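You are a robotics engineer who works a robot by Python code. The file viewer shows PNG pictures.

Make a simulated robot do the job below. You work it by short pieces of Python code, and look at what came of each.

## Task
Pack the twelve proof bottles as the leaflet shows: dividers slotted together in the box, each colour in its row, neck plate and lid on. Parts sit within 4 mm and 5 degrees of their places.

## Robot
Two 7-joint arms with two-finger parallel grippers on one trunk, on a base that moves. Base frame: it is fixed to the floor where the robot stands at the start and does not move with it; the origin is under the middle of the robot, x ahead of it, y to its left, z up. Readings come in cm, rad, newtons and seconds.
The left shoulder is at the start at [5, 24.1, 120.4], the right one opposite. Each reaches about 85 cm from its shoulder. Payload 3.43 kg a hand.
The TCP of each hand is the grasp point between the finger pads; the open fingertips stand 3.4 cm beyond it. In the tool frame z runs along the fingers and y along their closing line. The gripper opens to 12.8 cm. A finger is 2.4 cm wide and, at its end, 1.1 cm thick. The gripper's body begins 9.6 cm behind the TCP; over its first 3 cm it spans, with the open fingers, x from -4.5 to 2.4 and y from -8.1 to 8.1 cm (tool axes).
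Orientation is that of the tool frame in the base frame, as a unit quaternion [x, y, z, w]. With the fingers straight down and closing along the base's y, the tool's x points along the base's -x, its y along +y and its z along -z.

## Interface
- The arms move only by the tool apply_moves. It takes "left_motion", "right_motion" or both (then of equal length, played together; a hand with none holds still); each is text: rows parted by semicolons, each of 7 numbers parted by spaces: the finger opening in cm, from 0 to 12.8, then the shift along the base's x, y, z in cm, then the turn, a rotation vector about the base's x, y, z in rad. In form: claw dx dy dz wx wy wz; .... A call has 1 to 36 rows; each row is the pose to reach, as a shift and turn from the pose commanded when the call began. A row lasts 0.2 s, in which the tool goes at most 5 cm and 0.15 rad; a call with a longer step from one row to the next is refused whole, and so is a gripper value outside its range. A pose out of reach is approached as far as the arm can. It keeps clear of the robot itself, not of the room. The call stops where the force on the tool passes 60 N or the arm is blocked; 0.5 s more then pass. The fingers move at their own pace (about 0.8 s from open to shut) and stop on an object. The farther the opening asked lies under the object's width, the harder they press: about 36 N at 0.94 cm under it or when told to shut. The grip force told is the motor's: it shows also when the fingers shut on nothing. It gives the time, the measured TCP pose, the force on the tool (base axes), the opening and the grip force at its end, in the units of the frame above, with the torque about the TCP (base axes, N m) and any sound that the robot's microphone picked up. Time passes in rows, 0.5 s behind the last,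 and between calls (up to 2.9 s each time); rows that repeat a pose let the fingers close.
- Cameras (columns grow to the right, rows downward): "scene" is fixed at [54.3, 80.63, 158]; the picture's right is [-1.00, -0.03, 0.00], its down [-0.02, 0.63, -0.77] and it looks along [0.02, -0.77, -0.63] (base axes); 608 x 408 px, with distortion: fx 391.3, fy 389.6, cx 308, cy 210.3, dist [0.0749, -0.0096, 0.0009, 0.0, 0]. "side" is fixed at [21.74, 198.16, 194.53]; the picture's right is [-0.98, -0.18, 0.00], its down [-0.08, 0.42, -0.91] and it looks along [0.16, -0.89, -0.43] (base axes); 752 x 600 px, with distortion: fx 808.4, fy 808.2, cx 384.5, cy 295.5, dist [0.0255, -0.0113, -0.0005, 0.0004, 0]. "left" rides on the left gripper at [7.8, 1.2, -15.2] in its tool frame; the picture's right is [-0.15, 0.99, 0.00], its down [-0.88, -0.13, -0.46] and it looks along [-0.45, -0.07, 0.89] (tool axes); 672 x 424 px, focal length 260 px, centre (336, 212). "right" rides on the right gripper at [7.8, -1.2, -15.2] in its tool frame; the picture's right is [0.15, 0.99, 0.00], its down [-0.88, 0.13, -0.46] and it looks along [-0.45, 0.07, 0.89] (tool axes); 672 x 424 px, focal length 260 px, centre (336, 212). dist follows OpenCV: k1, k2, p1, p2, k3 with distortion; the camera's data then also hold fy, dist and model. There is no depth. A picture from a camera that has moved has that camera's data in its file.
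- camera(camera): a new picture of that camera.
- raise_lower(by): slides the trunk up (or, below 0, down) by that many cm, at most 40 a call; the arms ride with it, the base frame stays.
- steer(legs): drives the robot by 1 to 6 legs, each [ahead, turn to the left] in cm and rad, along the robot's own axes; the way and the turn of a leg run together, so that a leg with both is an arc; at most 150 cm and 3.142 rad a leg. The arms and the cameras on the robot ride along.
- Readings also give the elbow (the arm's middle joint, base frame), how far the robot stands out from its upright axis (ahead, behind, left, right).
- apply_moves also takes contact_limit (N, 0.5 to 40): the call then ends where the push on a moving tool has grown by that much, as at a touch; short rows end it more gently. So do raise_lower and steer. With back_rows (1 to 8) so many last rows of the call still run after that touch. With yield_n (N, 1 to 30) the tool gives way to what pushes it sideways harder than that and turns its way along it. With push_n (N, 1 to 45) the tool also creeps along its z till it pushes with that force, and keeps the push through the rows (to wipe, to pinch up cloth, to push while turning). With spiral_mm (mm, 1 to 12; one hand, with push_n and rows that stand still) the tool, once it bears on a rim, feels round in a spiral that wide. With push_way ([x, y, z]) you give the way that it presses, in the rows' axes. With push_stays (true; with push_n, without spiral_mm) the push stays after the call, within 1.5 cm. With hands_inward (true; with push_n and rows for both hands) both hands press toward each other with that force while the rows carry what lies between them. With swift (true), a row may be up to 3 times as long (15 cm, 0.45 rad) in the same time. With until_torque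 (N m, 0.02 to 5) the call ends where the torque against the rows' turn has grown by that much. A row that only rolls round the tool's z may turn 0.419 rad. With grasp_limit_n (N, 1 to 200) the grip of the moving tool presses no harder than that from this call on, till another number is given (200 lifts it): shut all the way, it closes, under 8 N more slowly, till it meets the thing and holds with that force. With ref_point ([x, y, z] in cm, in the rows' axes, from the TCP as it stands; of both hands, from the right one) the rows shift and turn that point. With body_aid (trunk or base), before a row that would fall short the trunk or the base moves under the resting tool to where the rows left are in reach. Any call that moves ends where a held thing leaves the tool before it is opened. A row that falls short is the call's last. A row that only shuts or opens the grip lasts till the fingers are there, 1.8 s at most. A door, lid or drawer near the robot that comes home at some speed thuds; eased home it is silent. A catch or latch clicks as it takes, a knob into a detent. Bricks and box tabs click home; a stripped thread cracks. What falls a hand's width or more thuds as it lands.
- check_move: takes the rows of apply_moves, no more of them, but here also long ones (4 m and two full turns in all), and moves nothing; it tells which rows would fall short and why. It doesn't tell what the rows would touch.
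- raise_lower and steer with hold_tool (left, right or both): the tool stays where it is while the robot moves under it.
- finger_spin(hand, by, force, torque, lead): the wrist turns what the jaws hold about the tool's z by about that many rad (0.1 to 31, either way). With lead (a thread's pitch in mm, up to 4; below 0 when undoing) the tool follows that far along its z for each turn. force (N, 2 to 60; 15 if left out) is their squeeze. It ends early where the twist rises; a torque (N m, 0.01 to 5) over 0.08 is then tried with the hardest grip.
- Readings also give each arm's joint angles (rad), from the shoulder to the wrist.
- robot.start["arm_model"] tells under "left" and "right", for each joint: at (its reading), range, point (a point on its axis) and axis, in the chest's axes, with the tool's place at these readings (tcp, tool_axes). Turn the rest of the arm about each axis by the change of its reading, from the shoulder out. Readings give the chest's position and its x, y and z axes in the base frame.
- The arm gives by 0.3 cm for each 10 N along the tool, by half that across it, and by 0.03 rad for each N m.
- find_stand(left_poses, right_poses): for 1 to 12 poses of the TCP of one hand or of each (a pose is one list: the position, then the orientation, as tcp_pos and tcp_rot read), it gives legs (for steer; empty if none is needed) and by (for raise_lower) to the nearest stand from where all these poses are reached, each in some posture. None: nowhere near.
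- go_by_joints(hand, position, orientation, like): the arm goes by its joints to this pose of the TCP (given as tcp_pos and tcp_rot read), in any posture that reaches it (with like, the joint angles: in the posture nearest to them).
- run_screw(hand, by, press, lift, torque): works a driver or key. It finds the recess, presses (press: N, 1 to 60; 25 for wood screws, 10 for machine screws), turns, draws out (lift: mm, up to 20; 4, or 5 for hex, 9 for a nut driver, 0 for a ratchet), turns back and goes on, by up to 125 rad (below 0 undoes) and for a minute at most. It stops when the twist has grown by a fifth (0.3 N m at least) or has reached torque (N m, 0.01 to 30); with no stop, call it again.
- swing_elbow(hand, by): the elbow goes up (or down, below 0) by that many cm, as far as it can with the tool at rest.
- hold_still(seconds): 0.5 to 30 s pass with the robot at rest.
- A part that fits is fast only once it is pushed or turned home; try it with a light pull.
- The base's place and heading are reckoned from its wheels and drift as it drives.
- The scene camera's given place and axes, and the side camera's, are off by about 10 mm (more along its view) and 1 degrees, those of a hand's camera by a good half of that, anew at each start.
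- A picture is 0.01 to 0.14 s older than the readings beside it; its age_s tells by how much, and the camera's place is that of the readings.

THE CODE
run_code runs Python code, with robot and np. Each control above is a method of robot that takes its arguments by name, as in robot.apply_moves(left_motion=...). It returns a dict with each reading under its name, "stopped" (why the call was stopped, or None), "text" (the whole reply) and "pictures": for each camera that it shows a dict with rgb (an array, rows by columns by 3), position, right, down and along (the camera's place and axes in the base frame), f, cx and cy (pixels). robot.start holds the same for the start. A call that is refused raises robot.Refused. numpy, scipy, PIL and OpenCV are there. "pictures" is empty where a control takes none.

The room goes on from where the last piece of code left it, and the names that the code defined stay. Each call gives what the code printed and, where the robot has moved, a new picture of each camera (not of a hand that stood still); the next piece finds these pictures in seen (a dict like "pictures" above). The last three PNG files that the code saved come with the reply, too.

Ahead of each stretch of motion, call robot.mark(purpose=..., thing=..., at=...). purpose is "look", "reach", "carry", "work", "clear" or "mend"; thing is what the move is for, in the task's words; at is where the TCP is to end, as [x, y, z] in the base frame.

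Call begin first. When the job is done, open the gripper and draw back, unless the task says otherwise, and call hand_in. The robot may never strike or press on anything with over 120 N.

Request:
begin()

```text
The code runs in /workdir/runs/start0.
time: 0.0
left_tcp_pos: [34.26, 14.67, 112.69]
left_tcp_rot: [0.0, 1.0, 0.0, 0.0]
left_ft_force: [0.0, 0.4, -0.2]
left_moment: [0.0, 0.01, -0.01]
left_gripper_width: 12.78
left_grasp_force: 0.1
left_joint angles: [2.002, 0.731, -1.492, 2.068, 2.033, -1.73, 1.388]
left_elbow: [27.09, 43.43, 130.78]
right_tcp_pos: [32.4, -18.48, 115.11]
right_tcp_rot: [-0.001, 1.0, 0.0, -0.001]
right_ft_force: [-0.6, 1.1, -0.8]
right_moment: [0.0, 0.04, 0.03]
right_gripper_width: 12.8
right_grasp_force: 0.0
right_joint angles: [1.74, 0.787, -1.082, 2.115, -1.119, 2.011, -1.682]
right_elbow: [27.55, -44.84, 125.14]
trunk travel left (down, up): [-37.5, 2.6]
robot x, y, heading: [0.03, -0.38, 0.003]
stands out: [38.8, 28.0, 49.4, 51.7]
chest position: [0.02, -0.07, 120.36]
chest axes: [[1.0, 0.0, 0.0], [0.0, 1.0, 0.0], [0.0, 0.0, 1.0]]
at 0 s; pictures: scene, right, left, side
```

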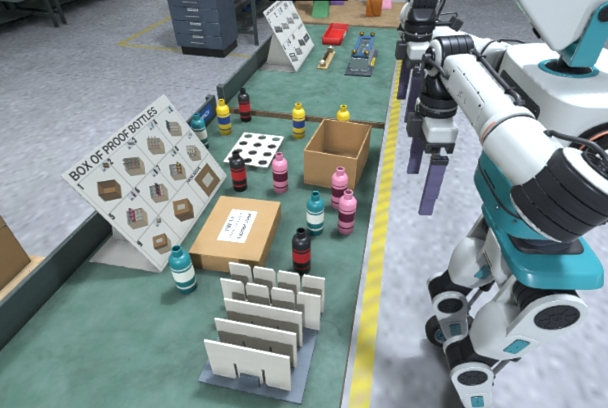

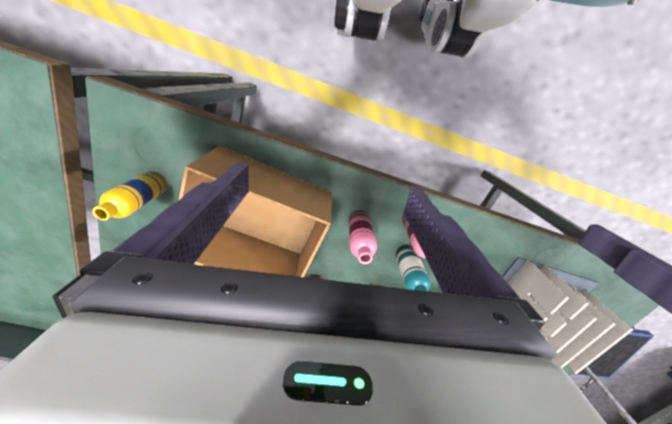

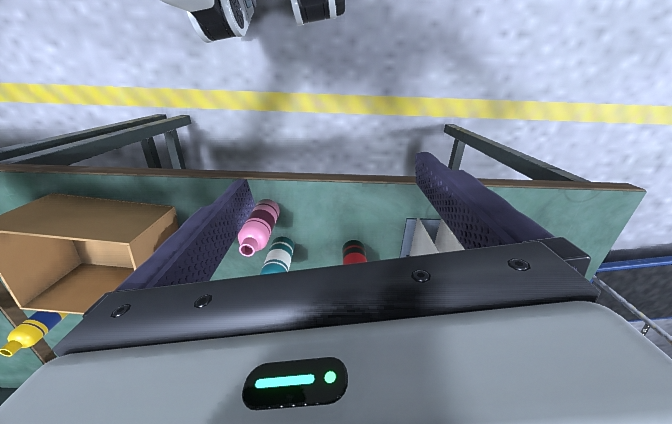

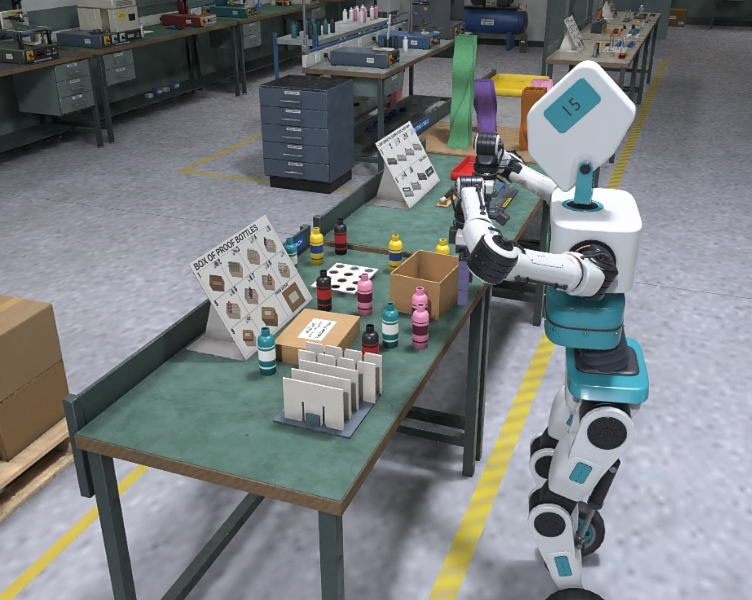

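```python
from PIL import Image
import cv2, os
print(os.getcwd())
print(robot.start.keys())
P=robot.start['pictures']
for k,v in P.items():
    print(k,{a:(b if a!='rgb' else b.shape) for a,b in v.items()})
def crop(img,box,s,name):
    im=Image.fromarray(img).crop(box); im=im.resize((int(im.width*s),int(im.height*s)),Image.LANCZOS); im.save(name)
crop(P['scene']['rgb'],(55,85,235,285),6,'a.png')
crop(P['side']['rgb'],(180,200,330,370),7,'b.png')
crop(P['scene']['rgb'],(150,80,400,408),4,'c.png')
print(robot.start['arm_model'])
```

```text
/workdir/runs/start0
dict_keys(['stopped', 'text', 'time', 'left_tcp_pos', 'left_tcp_rot', 'left_ft_force', 'left_moment', 'left_gripper_width', 'left_grasp_force', 'left_joint angles', 'left_elbow', 'right_tcp_pos', 'right_tcp_rot', 'right_ft_force', 'right_moment', 'right_gripper_width', 'right_grasp_force', 'right_joint angles', 'right_elbow', 'trunk travel left (down, up)', 'robot x, y, heading', 'stands out', 'chest position', 'chest axes', 'pictures', 'arm_model'])
scene {'position': array([ 54.3 ,  80.63, 158.  ]), 'right': array([-0.9995, -0.031 ,  0.    ]), 'down': array([-0.0197,  0.634 , -0.7731]), 'along': array([ 0.024 , -0.7727, -0.6343]), 'f': 391.3, 'cx': 308.0, 'cy': 210.3, 'fy': 389.6, 'dist': array([ 0.0749, -0.0096,  0.0009,  0.    ,  0.    ]), 'model': 'radial', 'age_s': 0.098, 'rgb': (408, 608, 3)}
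right {'position': array([ 24.58, -19.55, 130.41]), 'right': array([-1.455e-01,  9.893e-01,  4.000e-04]), 'down': array([0.8806, 0.1293, 0.456 ]), 'along': array([ 0.4511,  0.0667, -0.89  ]), 'f': 259.9, 'cx': 336.0, 'cy': 212.0, 'age_s': 0.025, 'rgb': (424, 672, 3)}
left {'position': array([ 26.44,  15.79, 127.83]), 'right': array([ 1.457e-01,  9.893e-01, -1.000e-04]), 'down': array([ 0.8809, -0.1297,  0.4552]), 'along': array([ 0.4502, -0.0664, -0.8905]), 'f': 259.9, 'cx': 336.0, 'cy': 212.0, 'age_s': 0.017, 'rgb': (424, 672, 3)}
side {'position': array([ 21.74, 198.16, 194.53]), 'right': array([-0.9835, -0.1812,  0.    ]), 'down': array([-0.077 ,  0.418 , -0.9052]), 'along': array([ 0.164 , -0.8902, -0.4251]), 'f': 808.4, 'cx': 384.5, 'cy': 295.5, 'fy': 808.2, 'dist': array([ 0.0255, -0.0113, -0.0005,  0.0004,  0.    ]), 'model': 'radial', 'age_s': 0.097, 'rgb': (600, 752, 3)}
{'left': {'at': [2.00154, 0.73164, -1.49226, 2.06804, 2.03261, -1.73032, 1.38701], 'range': [[-1.15192, 2.96706], [-0.40143, 2.56563], [-2.56563, 2.56563], [0.03491, 2.51327], [-2.86234, 2.86234], [-2.00713, 2.00713], [-3.00197, 3.00197]], 'point': [[5.0, 17.68, 0.0], [5.0, 24.12, 0.0], [11.29, 30.33, 2.89], [27.11, 43.34, 10.33], [30.57, 34.49, 12.74], [34.26, 14.69, 15.98], [34.26, 14.69, 10.48]], 'axis': [[0.0, -1.0, 0.0], [-0.4176, 0.0, 0.9086], [-0.6761, -0.668, -0.3107], [0.4639, -0.0584, -0.8839], [-0.1806, 0.9706, -0.1589], [-0.9831, -0.1829, 0.0001], [0.0001, 0.0001, 1.0]], 'slides': [False, False, False, False, False, False, False], 'tcp': [34.25, 14.69, -7.62], 'tool_axes': [[-1.0, -0.0001, 0.0001], [-0.0001, 1.0, -0.0001], [-0.0001, -0.0001, -1.0]]}, 'right': {'at': [1.73922, 0.78802, -1.08123, 2.11464, -1.11876, 2.00992, -1.68197], 'range': [[-1.15192, 2.96706], [-0.40143, 2.56563],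 [-2.56563, 2.56563], [0.03491, 2.51327], [-2.86234, 2.86234], [-2.00713, 2.00713], [-3.00197, 3.00197]], 'point': [[5.0, -17.67, 0.0], [5.0, -24.11, 0.0], [11.47, -30.71, 1.1], [27.63, -44.85, 4.8], [30.34, -36.78, 9.68], [32.39, -18.43, 18.35], [32.39, -18.43, 12.85]], 'axis': [[0.0, -1.0, 0.0], [0.1677, 0.0, -0.9858], [0.6953, -0.7089, 0.1183], [-0.4766, -0.3316, 0.8142], [0.1005, 0.8995, 0.4252], [-0.9938, 0.1111, 0.0], [0.0, 0.0001, -1.0]], 'slides': [False, False, False, False, False, False, False], 'tcp': [32.39, -18.43, -5.25], 'tool_axes': [[-1.0, 0.0001, 0.0], [0.0001, 1.0, 0.0001], [0.0, 0.0001, -1.0]]}}
at 0 s; pictures: a.png, b.png, c.png
```

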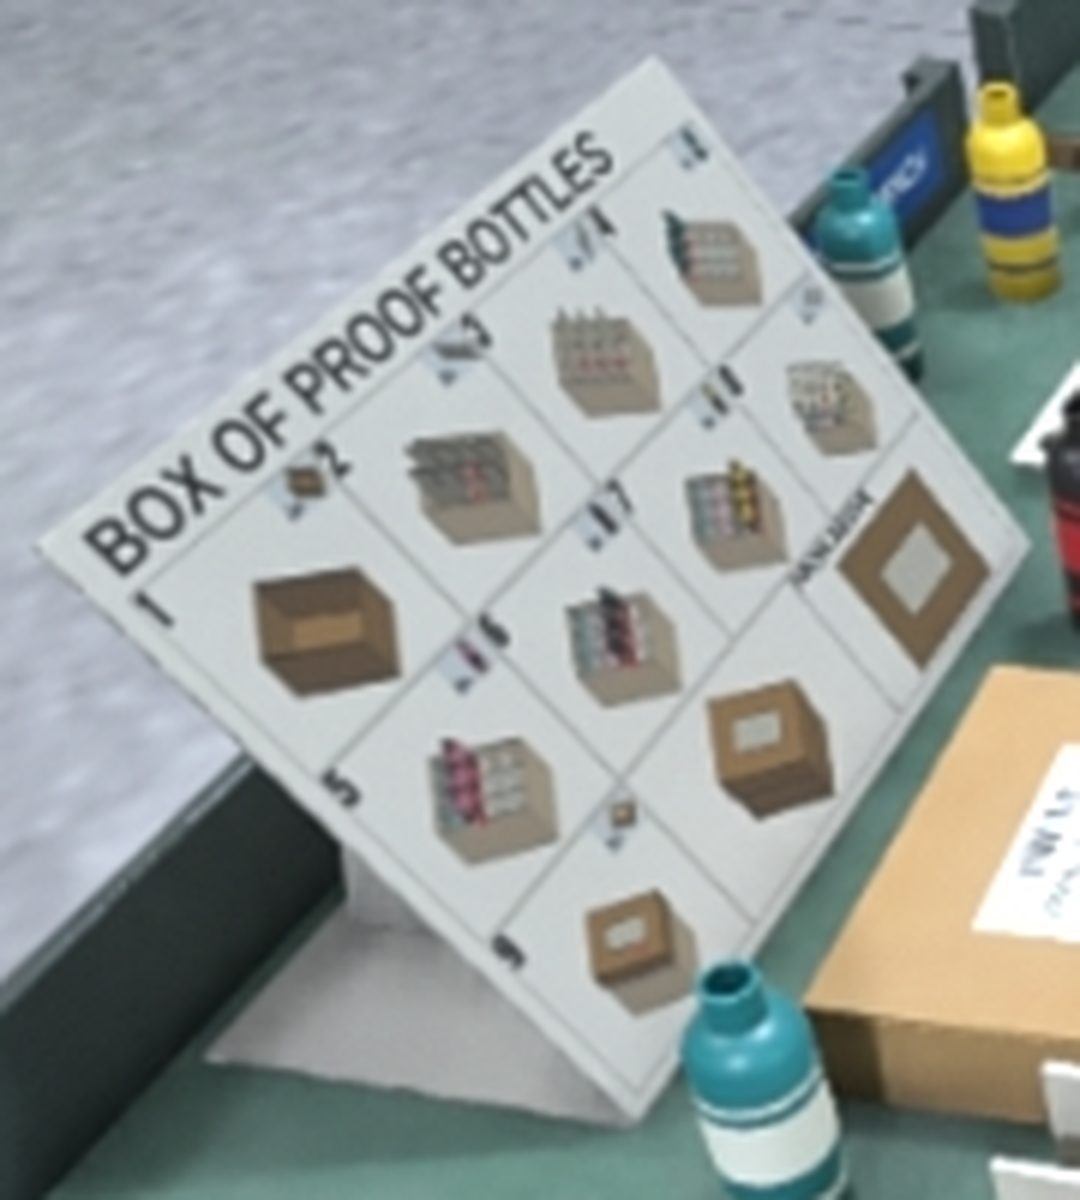

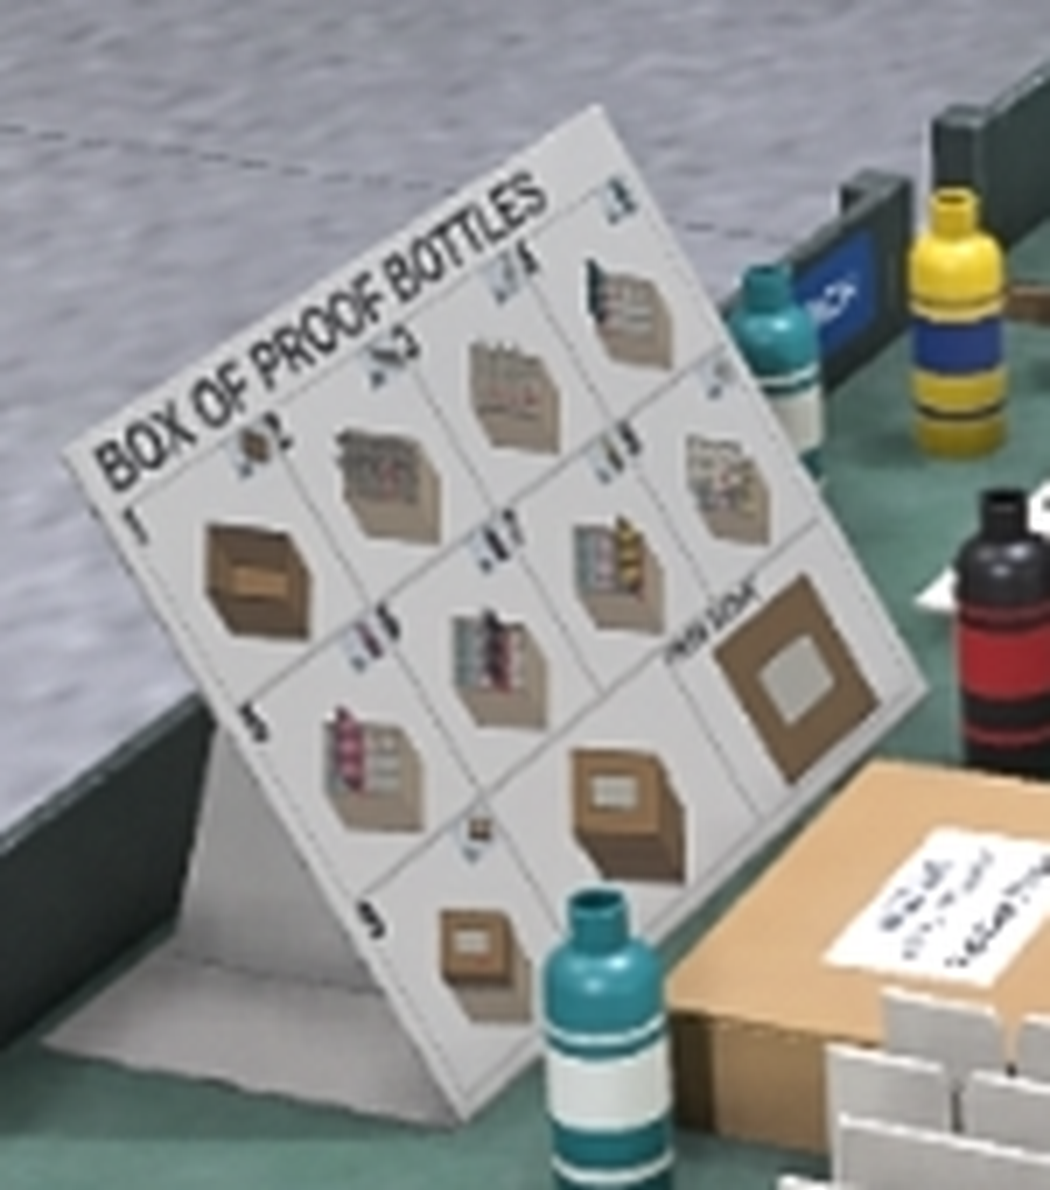

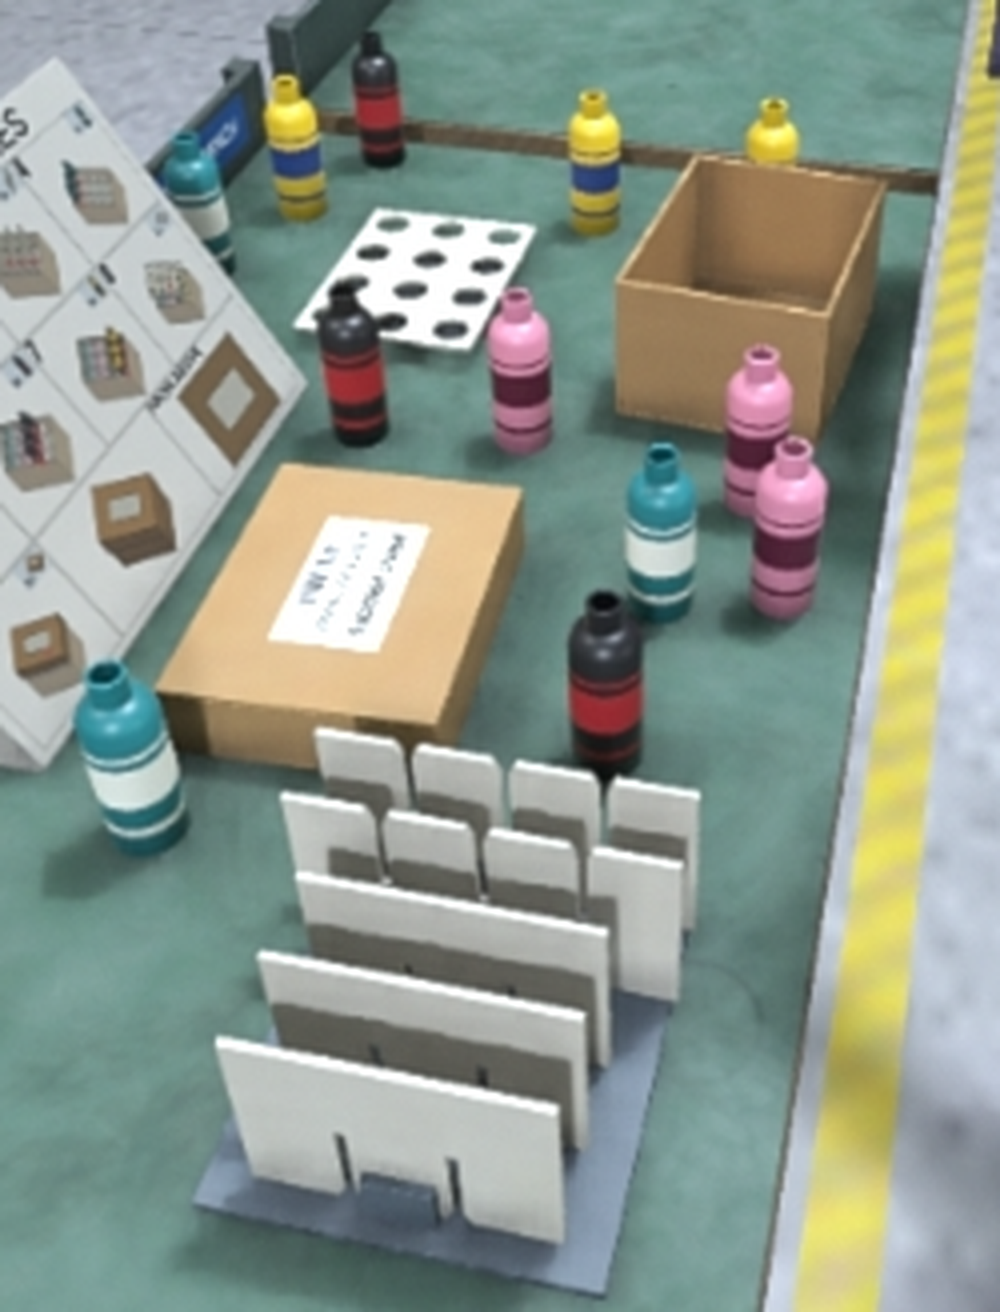

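```python
crop(P['side']['rgb'],(240,205,490,450),5,'a.png')
crop(P['right']['rgb'],(60,100,672,400),2.5,'b.png')
crop(P['left']['rgb'],(0,120,560,380),2.6,'c.png')
```

```text
at 0 s; pictures: a.png, b.png, c.png
```

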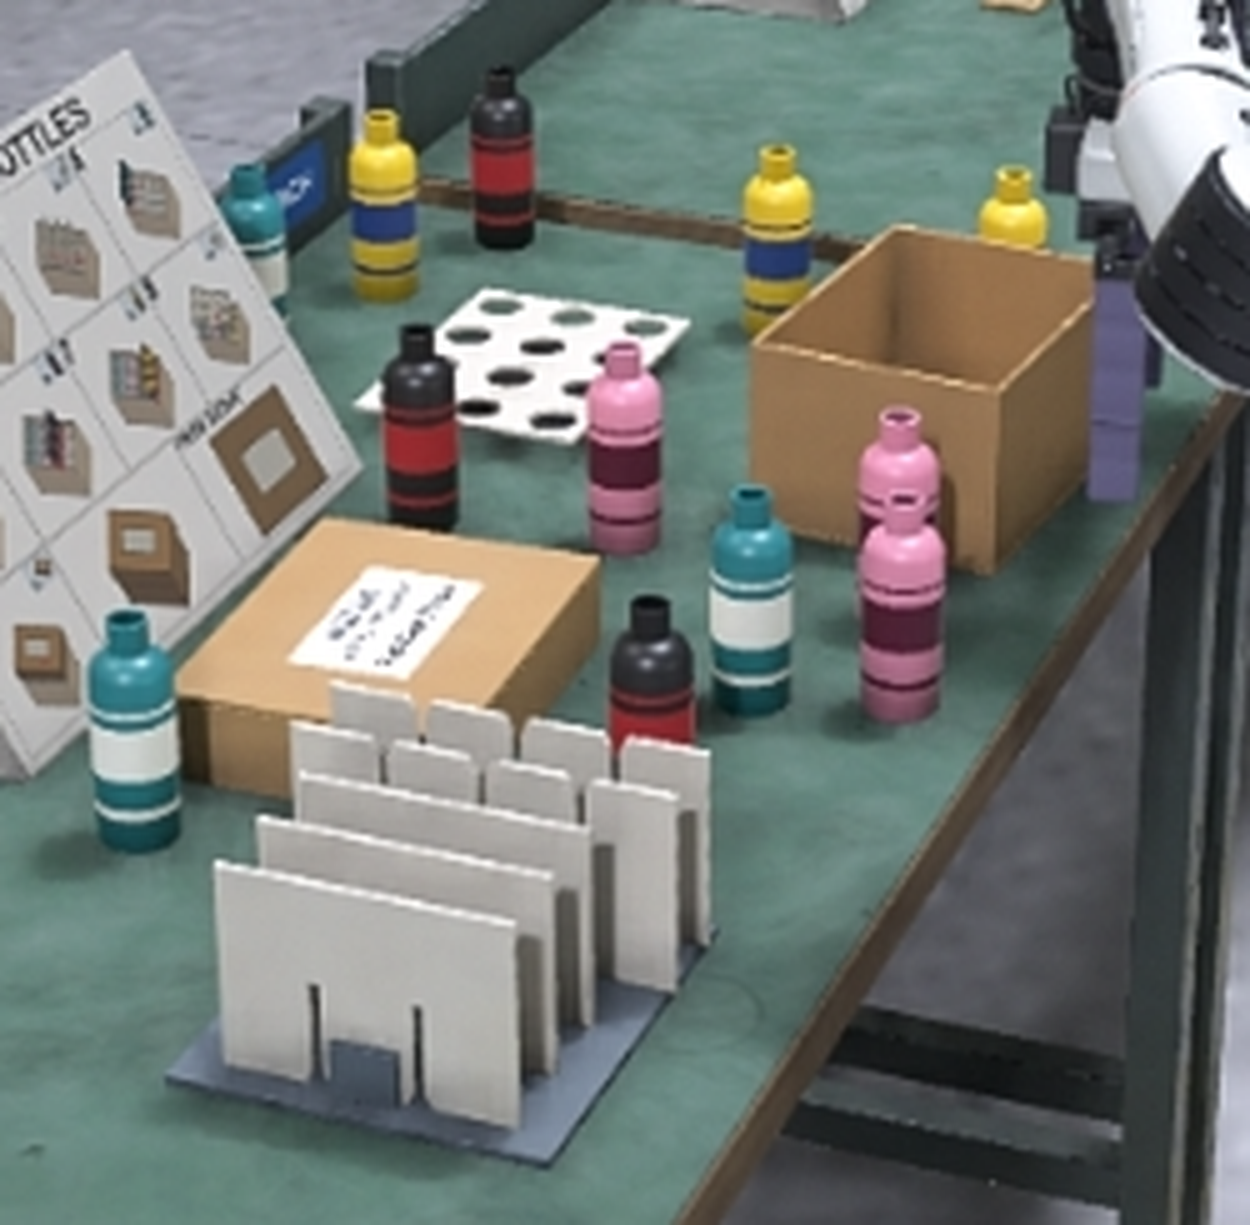

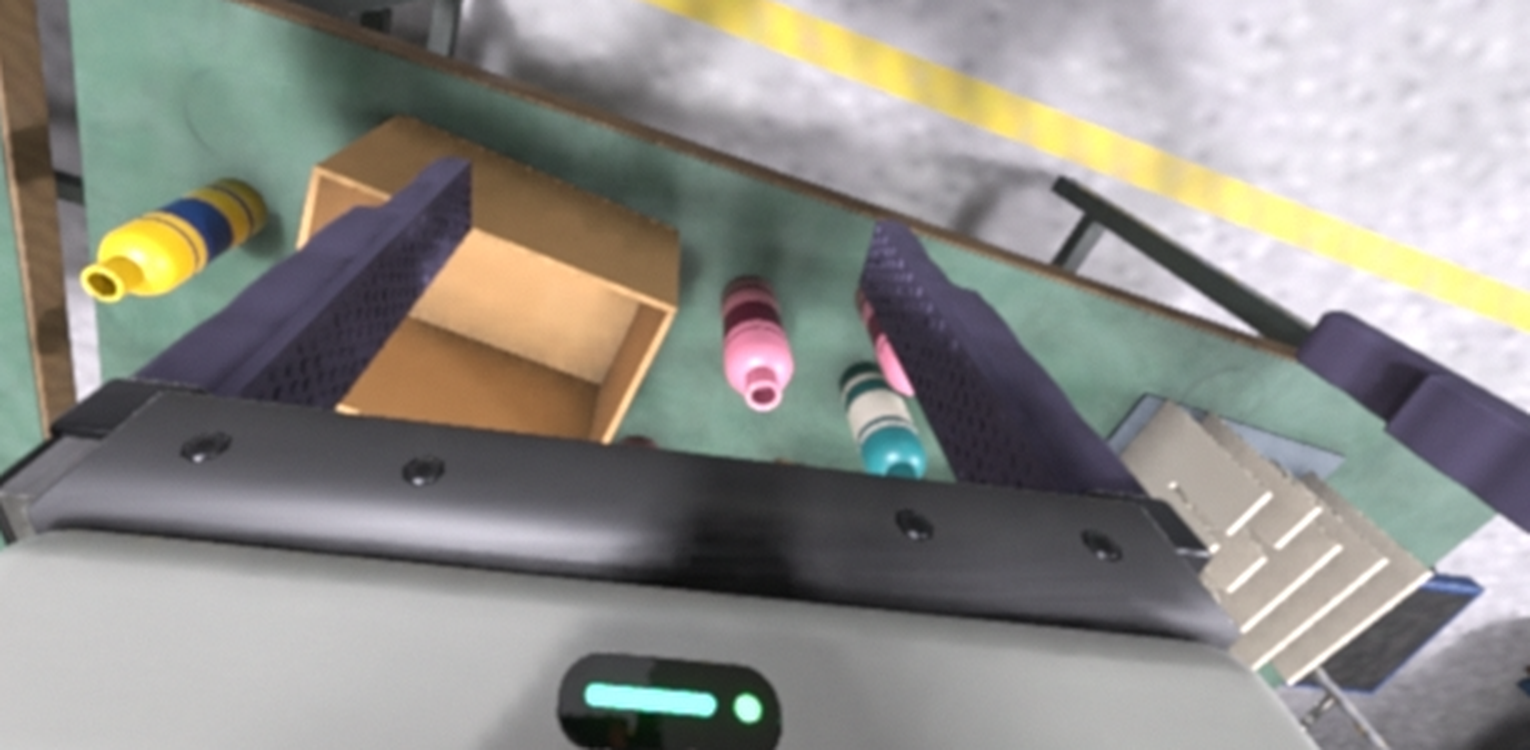

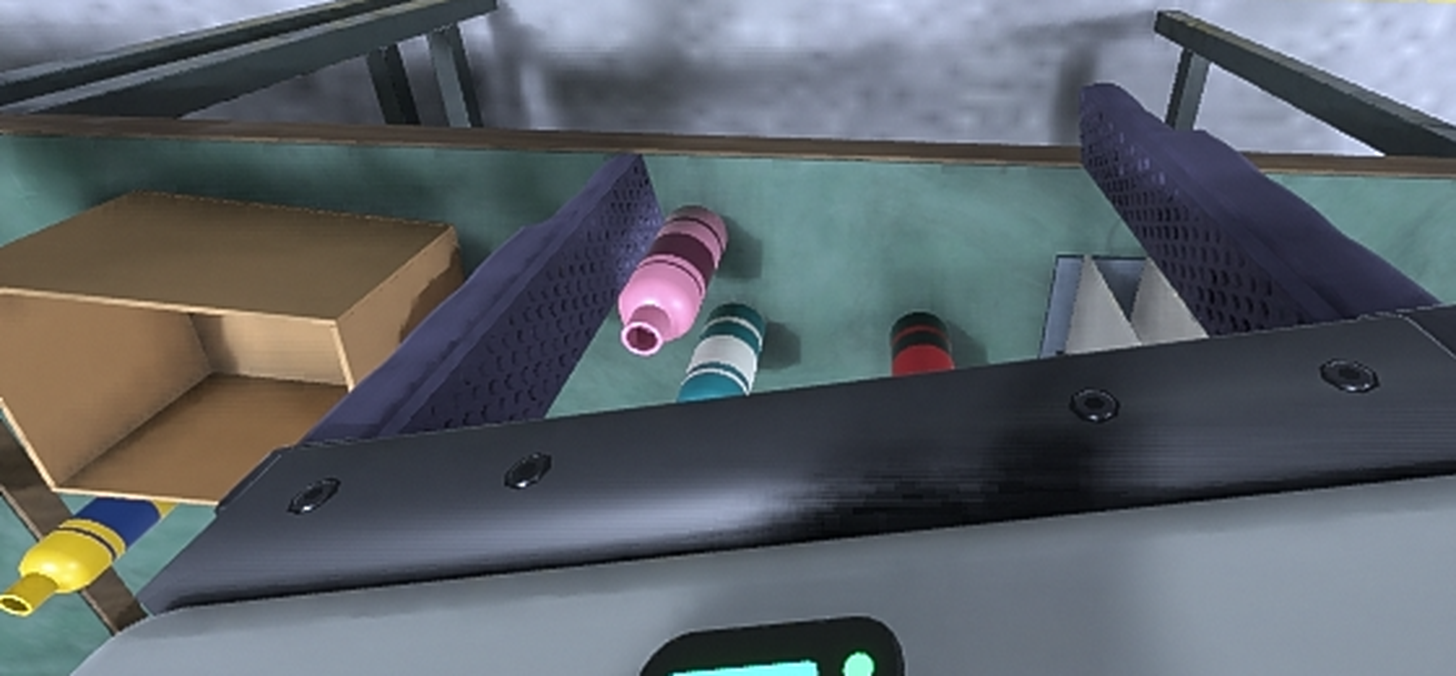

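```python
from scipy.spatial.transform import Rotation as Rot
from scipy.optimize import least_squares
np.set_printoptions(precision=2,suppress=True,linewidth=150)
def camR(c): 
    M=np.array([c['right'],c['down'],c['along']]).T
    U,_,Vt=np.linalg.svd(M); return U@Vt
def mkcam(c,d=np.zeros(6)):
    R=camR(c); 
    return dict(R=R@Rot.from_rotvec(d[3:]).as_matrix(),p=np.array(c['position'])+R@d[:3],f=c['f'],fy=c.get('fy',c['f']),cx=c['cx'],cy=c['cy'],dist=np.array(c.get('dist',np.zeros(5))),rgb=c['rgb'])
def proj(C,X):
    X=np.atleast_2d(X); q=(X-C['p'])@C['R']; x=q[:,0]/q[:,2]; y=q[:,1]/q[:,2]
    k1,k2,p1,p2,k3=C['dist']; r2=x*x+y*y; g=1+k1*r2+k2*r2*r2+k3*r2**3
    xd=x*g+2*p1*x*y+p2*(r2+2*x*x); yd=y*g+p1*(r2+2*y*y)+2*p2*x*y
    return np.c_[C['f']*xd+C['cx'],C['fy']*yd+C['cy']]
def ray(C,uv):
    K=np.array([[C['f'],0,C['cx']],[0,C['fy'],C['cy']],[0,0,1]])
    n=cv2.undistortPoints(np.array(uv,float).reshape(-1,1,2),K,C['dist']).reshape(-1,2)
    d=np.c_[n,np.ones(len(n))]@C['R'].T
    return d/np.linalg.norm(d,axis=1)[:,None]
def onz(C,uv,z):
    d=ray(C,uv); t=(z-C['p'][2])/d[:,2]; return C['p']+d*t[:,None]
def tri(obs):
    A=np.zeros((3,3));b=np.zeros(3)
    for C,uv in obs:
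        d=ray(C,uv)[0]; M=np.eye(3)-np.outer(d,d); A+=M; b+=M@C['p']
    return np.linalg.solve(A,b)
def cv(o,s,d): return {k:(o[0]+v[0]/s,o[1]+v[1]/s) for k,v in d.items()}
O={}
O['scene']=cv((150,80),4,dict(bt_pp=(617,277),bt_mp=(828,311),bt_mm=(886,181),bt_pm=(696,156),bb_pp=(617,412),bb_mp=(820,444),
 t1=(106,672),k1=(604,601),t2=(662,454),p1=(794,446),p2=(762,354),p3=(516,296),k2=(343,289),y1=(774,105),y2=(593,96),y3=(285,81),k3=(370,37),t3=(185,139),
 lid_pm=(281,464),lid_mm=(523,488),lid_mp=(439,724),lid_pp=(157,689),np_pm=(377,209),np_mm=(536,225),np_mp=(470,349),np_pp=(294,325),
 L1p=(316,732),L1m=(699,793),L2p=(281,794),L2m=(683,862),S1p=(297,875),S1m=(609,929),S2p=(258,955),S2m=(586,1014),S3p=(216,1041),S3m=(560,1106),r_pp=(193,1200),r_mp=(606,1294),
 lf_tl=(-344,380),lf_tr=(55,57),lf_br=(307,382),lf_bl=(44,770)))
O['side']=cv((240,205),5,dict(bt_pp=(753,343),bt_mp=(999,389),bt_pm=(897,227),bb_mp=(994,573),t1=(126,618),k1=(650,603),t2=(749,492),p1=(903,498),p2=(899,415),p3=(623,347),k2=(416,331),y1=(1014,173),y2=(777,151),y3=(380,116),k3=(499,72),t3=(247,169),
 lid_pm=(322,519),lid_mm=(600,558),lid_pp=(175,692),np_pm=(482,289),np_mm=(691,321),np_mp=(574,443),np_pp=(356,404),
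 L1p=(332,683),L1m=(710,751),L2p=(292,724),L2m=(678,793),S1p=(299,773),S1m=(590,828),S2p=(257,818),S2m=(554,875),S3p=(215,862),S3m=(516,923),r_pp=(165,1078),r_mp=(549,1161),
 lf_tl=(-256,298),lf_tr=(127,50),lf_br=(364,467),lf_bl=(33,778)))
O['right']=cv((60,100),2.5,dict(y1=(103,282),p2=(763,393),bt_mm=(317,167),bt_mp=(676,308),bb_mm=(399,117),bb_mp=(680,232),S1m=(1340,546),S2m=(1385,561),S3m=(1429,572)))
O['left']=cv((0,120),2.6,dict(p1=(642,338),y2=(15,603),bt_mp=(336,321),bt_pm=(53,489),bb_mm=(133,192),bb_mp=(457,225)))
names=sorted({k for o in O.values() for k in o if sum(k in q for q in O.values())>1})
cams=['scene','side','right','left']
C0={c:mkcam(P[c]) for c in cams}
X0=np.array([tri([(C0[c],O[c][n]) for c in cams if n in O[c]]) for n in names])
bott=['t1','t2','t3','p1','p2','p3','k1','k2','k3','y1','y2','y3']
def res(v):
    D=v[:24].reshape(4,6); X=v[24:].reshape(-1,3); r=[]
    for i,c in enumerate(cams):
        C=mkcam(P[c],D[i]); s=1 if i<2 else .6
        r+=list(D[i,:3]/(np.array([.6,.6,1.2])*s)); r+=list(D[i,3:]/(0.012*s))
        for n,uv in O[c].items():
            if n in names: r+=list((proj(C,X[names.index(n)])[0]-uv)/.5)
    for grp in [bott,['bt_pp','bt_mp','bt_mm','bt_pm'],['lid_pm','lid_mm','lid_pp'],['bb_mm','bb_mp','lf_bl','lf_br'],['L1p','L1m','L2p','L2m','S1p','S1m','S2p','S2m','S3p','S3m'],['np_pm','np_mm','np_mp','np_pp']]:
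        z=np.array([X[names.index(n),2] for n in grp]); r+=list((z-z.mean())/.1)
    return np.array(r)
s=least_squares(res,np.r_[np.zeros(24),X0.ravel()],loss='soft_l1')
D=s.x[:24].reshape(4,6); XP=dict(zip(names,s.x[24:].reshape(-1,3)))
print(D[:,:3],np.degrees(D[:,3:]),s.cost)
for n in names: print(n,XP[n],[np.round(proj(mkcam(P[c],D[i]),XP[n])[0]-O[c][n],1) for i,c in enumerate(cams) if n in O[c]])
```

```text
[[ 0.2  -0.07  1.05]
 [-0.1   0.49 -0.54]
 [ 0.19 -0.08 -0.55]
 [-0.16  0.29  0.15]] [[-0.46 -0.27 -0.05]
 [-0.07  0.36  0.05]
 [ 0.23  0.35 -0.16]
 [-0.33 -0.01  0.08]] 18.772004856789884
L1m [52.69 27.6  96.01] [array([ 0.2, -0.1]), array([-0.2,  0.1])]
L1p [72.83 24.09 96.01] [array([ 0.1, -0. ]), array([-0.1,  0.1])]
L2m [53.46 31.94 96.01] [array([ 0.1, -0.1]), array([-0.2,  0.1])]
L2p [73.76 28.35 95.98] [array([0.1, 0.2]), array([-0.1, -0.4])]
S1m [56.88 35.95 96.02] [array([0. , 0.1]), array([0.2, 0.1]), array([-0.1,  0.2])]
S1p [71.97 33.28 96.01] [array([-0.1, -0. ]), array([0.1, 0. ])]
S2m [57.74 40.37 96.01] [array([-0.2, -0.1]), array([-0.1, -0.1]), array([ 0.1, -0.4])]
S2p [72.82 37.76 96.  ] [array([-0.,  0.]), array([ 0. , -0.1])]
S3m [58.53 44.72 95.98] [array([-0. ,  0.1]), array([ 0.1, -0.1]), array([0. , 0.1])]
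S3p [73.63 42.1  96.01] [array([ 0.1, -0. ]), array([-0.1,  0. ])]
bb_mm [ 37.66 -37.95  84.67] [array([-0.1, -0. ]), array([ 0.2, -0. ])]
bb_mp [ 43.39 -16.97  84.6 ] [array([-0.5,  0.5]), array([-0.1, -0.5]), array([ 0.4, -0.1]), array([-0.5, -0. ])]
bt_mm [ 37.67 -37.76  96.4 ] [array([-0.2, -0.2]), array([ 0.1, -0.1])]
bt_mp [ 43.49 -17.2   96.45] [array([0.2, 0.6]), array([-0.1, -0. ]), array([-0.2,  0.1]), array([ 0., -0.])]
bt_pm [ 53.05 -42.02  96.38] [array([ 0.3, -0.5]), array([-0.3, -0.7]), array([ 0.1, -0.2])]
bt_pp [ 58.94 -21.74  96.39] [array([0.1, 0.3]), array([-0.1, -0.5])]
k1 [58.16 14.64 97.1 ] [array([-0. , -0.1]), array([0. , 0.2])]
k2 [ 78.86 -18.21  97.08] [array([-0.2,  0.3]), array([ 0.2, -0.3])]
k3 [ 84.18 -63.49  97.09] [array([-0.1,  0. ]), array([ 0.1, -0. ])]
lf_bl [91.95 17.27 84.65] [array([ 0.3, -0. ]), array([-0.4,  0.1])]
lf_br [ 84.26 -24.21  84.64] [array([0.2, 0. ]), array([-0.2, -0.1])]
lf_tl [107.63  12.42 109.55] [array([-0.2, -0.3]), array([0.3, 0.6])]
lf_tr [ 98.58 -25.69 111.02] [array([0.1, 0.1]), array([-0.1, -0.1])]
lid_mm [64.91 -4.96 89.47] [array([-0.2,  0. ]), array([ 0.2, -0. ])]
lid_pm [82.13 -7.12 89.46] [array([0.1, 0.1]), array([-0.1, -0.1])]
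lid_pp [84.76 14.98 89.47] [array([0.7, 0. ]), array([-1.7, -0.1])]
np_mm [ 67.71 -48.66  85.64] [array([-0. ,  0.2]), array([ 0.1, -0.2])]
np_mp [ 71.44 -27.99  85.64] [array([0., 0.]), array([-0., -0.])]
np_pm [ 82.86 -51.3   85.64] [array([-0.1, -0. ]), array([0.1, 0.1])]
np_pp [ 86.56 -31.15  85.65] [array([ 0.1, -0.1]), array([-0.1,  0.1])]
p1 [46.76 -0.36 97.07] [array([-0., -0.]), array([0.4, 0. ]), array([0. , 0.2])]
p2 [ 48.49 -10.84  97.1 ] [array([ 0. , -0.1]), array([0.2, 0.4]), array([-0.1,  0.2])]
p3 [ 66.14 -17.83  97.09] [array([0., 0.]), array([-0., -0.])]
r_mp [56.63 47.2  84.79] [array([-0.1,  0. ]), array([ 0.1, -0. ])]
r_pp [76.37 43.22 84.36] [array([-0., -0.]), array([0., 0.])]
t1 [84.54 21.07 97.09] [array([-0.1, -0. ]), array([0.2, 0. ])]
t2 [55.22  0.75 97.12] [array([-0.3, -0.2]), array([0.3, 0.4])]
t3 [ 96.28 -41.82  97.1 ] [array([-0.1, -0.2]), array([0.1, 0.3])]
y1 [ 46.34 -50.39  97.08] [array([ 0.1, -0.3]), array([-0.1,  0.1]), array([0., 0.])]
y2 [ 62.35 -51.37  97.09] [array([0. , 0.2]), array([0. , 0.3]), array([-0.1,  0.2])]
y3 [ 90.21 -53.42  97.09] [array([-0.1,  0.1]), array([ 0.1, -0.1])]
at 0 s; pictures: none, as the robot has not moved
```

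```python
CS=mkcam(P['scene'],D[0]); CD=mkcam(P['side'],D[1])
def rect(C,quad,W,H):
    M=cv2.getPerspectiveTransform(np.float32([[0,0],[W,0],[W,H],[0,H]]),np.float32(quad)-0.5)
    return cv2.warpPerspective(C['rgb'],M,(W,H),flags=cv2.INTER_CUBIC|cv2.WARP_INVERSE_MAP)
qs=[O['scene'][k] for k in ['lf_tl','lf_tr','lf_br','lf_bl']]
qd=[(180+62/7,200+452/7),(180+597/7,200+103/7),(180+929/7,200+690/7),(180+465/7,200+1122/7)]
a=rect(CS,qs,1260,890); b=rect(CD,qd,1260,890)
Image.fromarray(a).save('a.png'); Image.fromarray(b).save('b.png')
def ortho(C,z,x0,x1,y0,y1,s):
    xs=np.arange(x1,x0,-1/s)-.5/s; ys=np.arange(y1,y0,-1/s)-.5/s
    Y,X=np.meshgrid(ys,xs); uv=proj(C,np.c_[X.ravel(),Y.ravel(),np.full(X.size,z)])-0.5
    return cv2.remap(C['rgb'],uv[:,0].reshape(X.shape).astype('f4'),uv[:,1].reshape(X.shape).astype('f4'),cv2.INTER_CUBIC)
Image.fromarray(ortho(CS,84.7,20,120,-80,60,9)).save('c.png')
print(onz(CS,[(150+762/4,80+1312/4),(150+935/4,80+200/4)],84.7))
print(onz(CD,[(340,500),(76,437),(487,284)],84.7))
print(tri([(CS,qs[0]),(CD,qd[0])]),tri([(CS,qs[1]),(CD,qd[1])]))
```

```text
[[ 49.64  47.67  84.7 ]
 [ 30.13 -56.36  84.7 ]]
[[ 53.94  69.12  84.7 ]
 [118.95  58.12  84.7 ]
 [ 30.75 -44.97  84.7 ]]
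[107.53  12.6  109.72] [ 98.48 -25.38 111.18]
at 0 s; pictures: a.png, b.png, c.png
```

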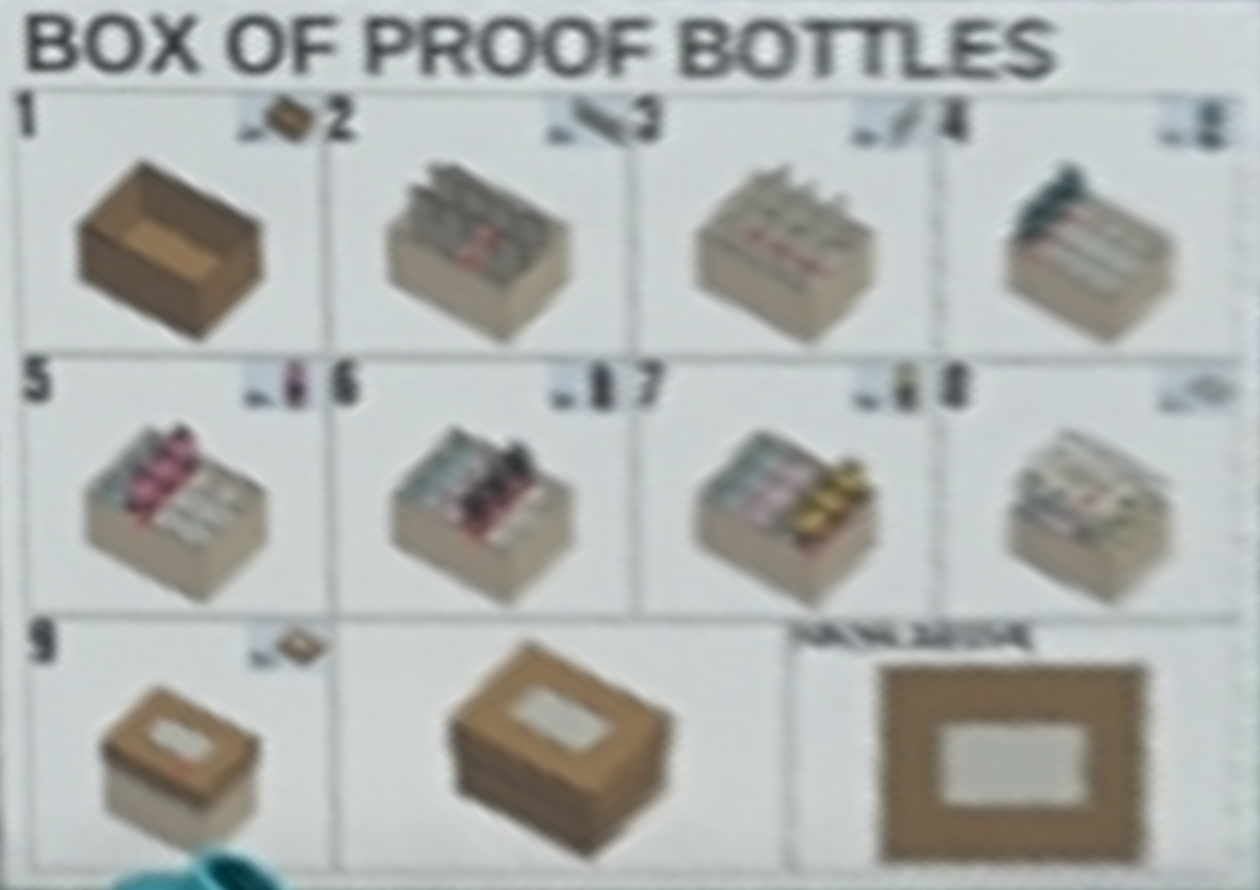

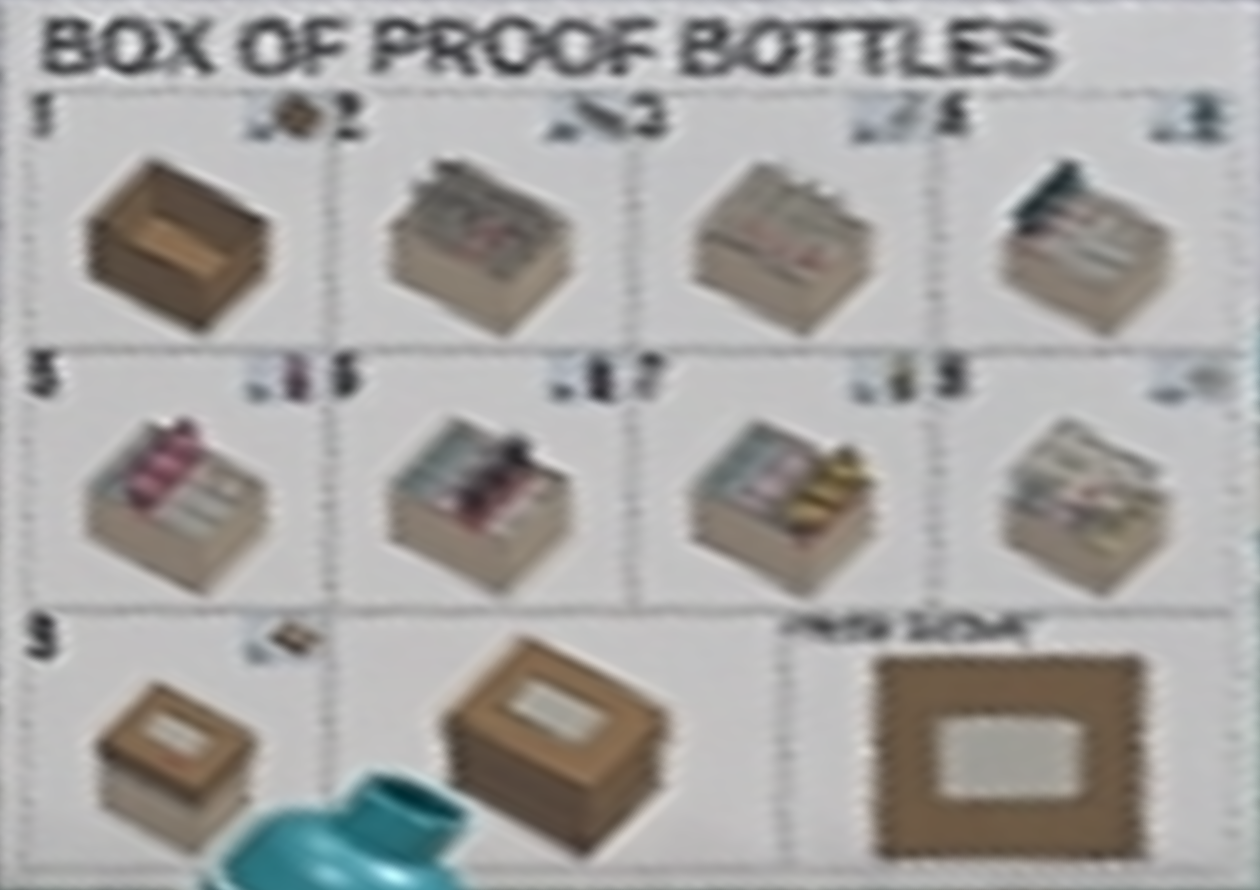

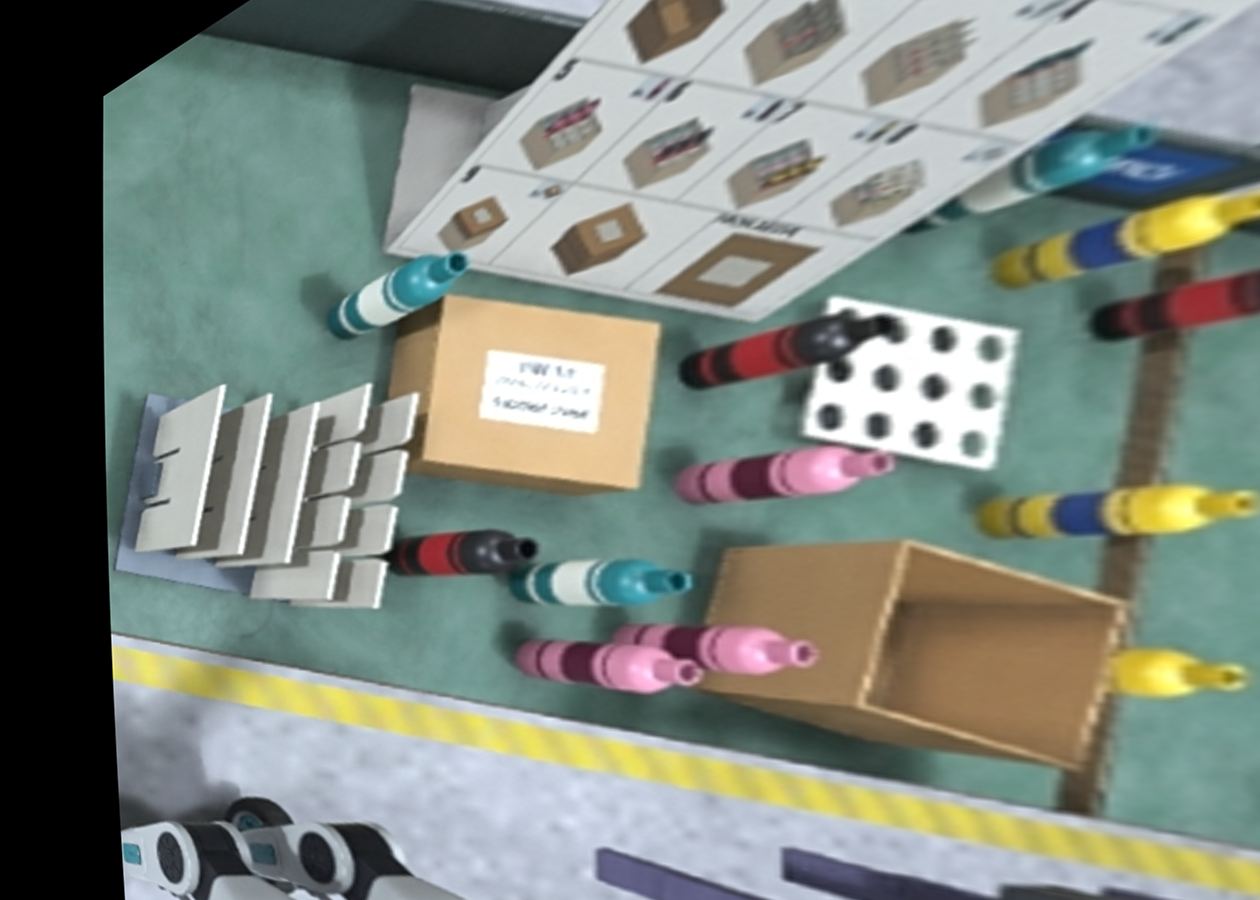

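```python
im=Image.fromarray(P['side']['rgb']).crop((430,170,690,600)).resize((780,1290),Image.LANCZOS)
from PIL import ImageDraw
def overlay(C,box,s,polys,name=None,pts=None):
    im=Image.fromarray(C['rgb']).crop(box); im=im.resize((int(im.width*s),int(im.height*s)),Image.BICUBIC); d=ImageDraw.Draw(im)
    for pl,col in polys:
        pl=np.array(pl,float); Q=np.concatenate([np.linspace(a,b,8) for a,b in zip(pl[:-1],pl[1:])])
        ok=((Q-C['p'])@C['R'])[:,2]>1
        uv=(proj(C,Q[ok])-box[:2])*s
        if len(uv)>1: d.line([tuple(x) for x in uv],fill=col,width=1)
    for X,col in (pts or []):
        u=(proj(C,X)[0]-box[:2])*s; d.line([u[0]-5,u[1],u[0]+5,u[1]],fill=col); d.line([u[0],u[1]-5,u[0],u[1]+5],fill=col)
    if name: im.save(name)
    return im
pl=[]
for z,col in [(84.7,'red'),(110,'yellow'),(40,'cyan'),(0,'magenta')]:
    for r in (10,15): pl.append(([(r,-15,z),(r,15,z),(-r,15,z),(-r,-15,z),(r,-15,z)],col))
pl.append(([(0,0,0),(0,0,130)],'white'))
overlay(CD,(430,170,690,600),3,pl,'a.png')
overlay(CS,(380,0,608,408),3,pl,'b.png')
crop(P['scene']['rgb'],(215,122,295,175),14,'c.png')
```

```text
at 0 s; pictures: a.png, b.png, c.png
```

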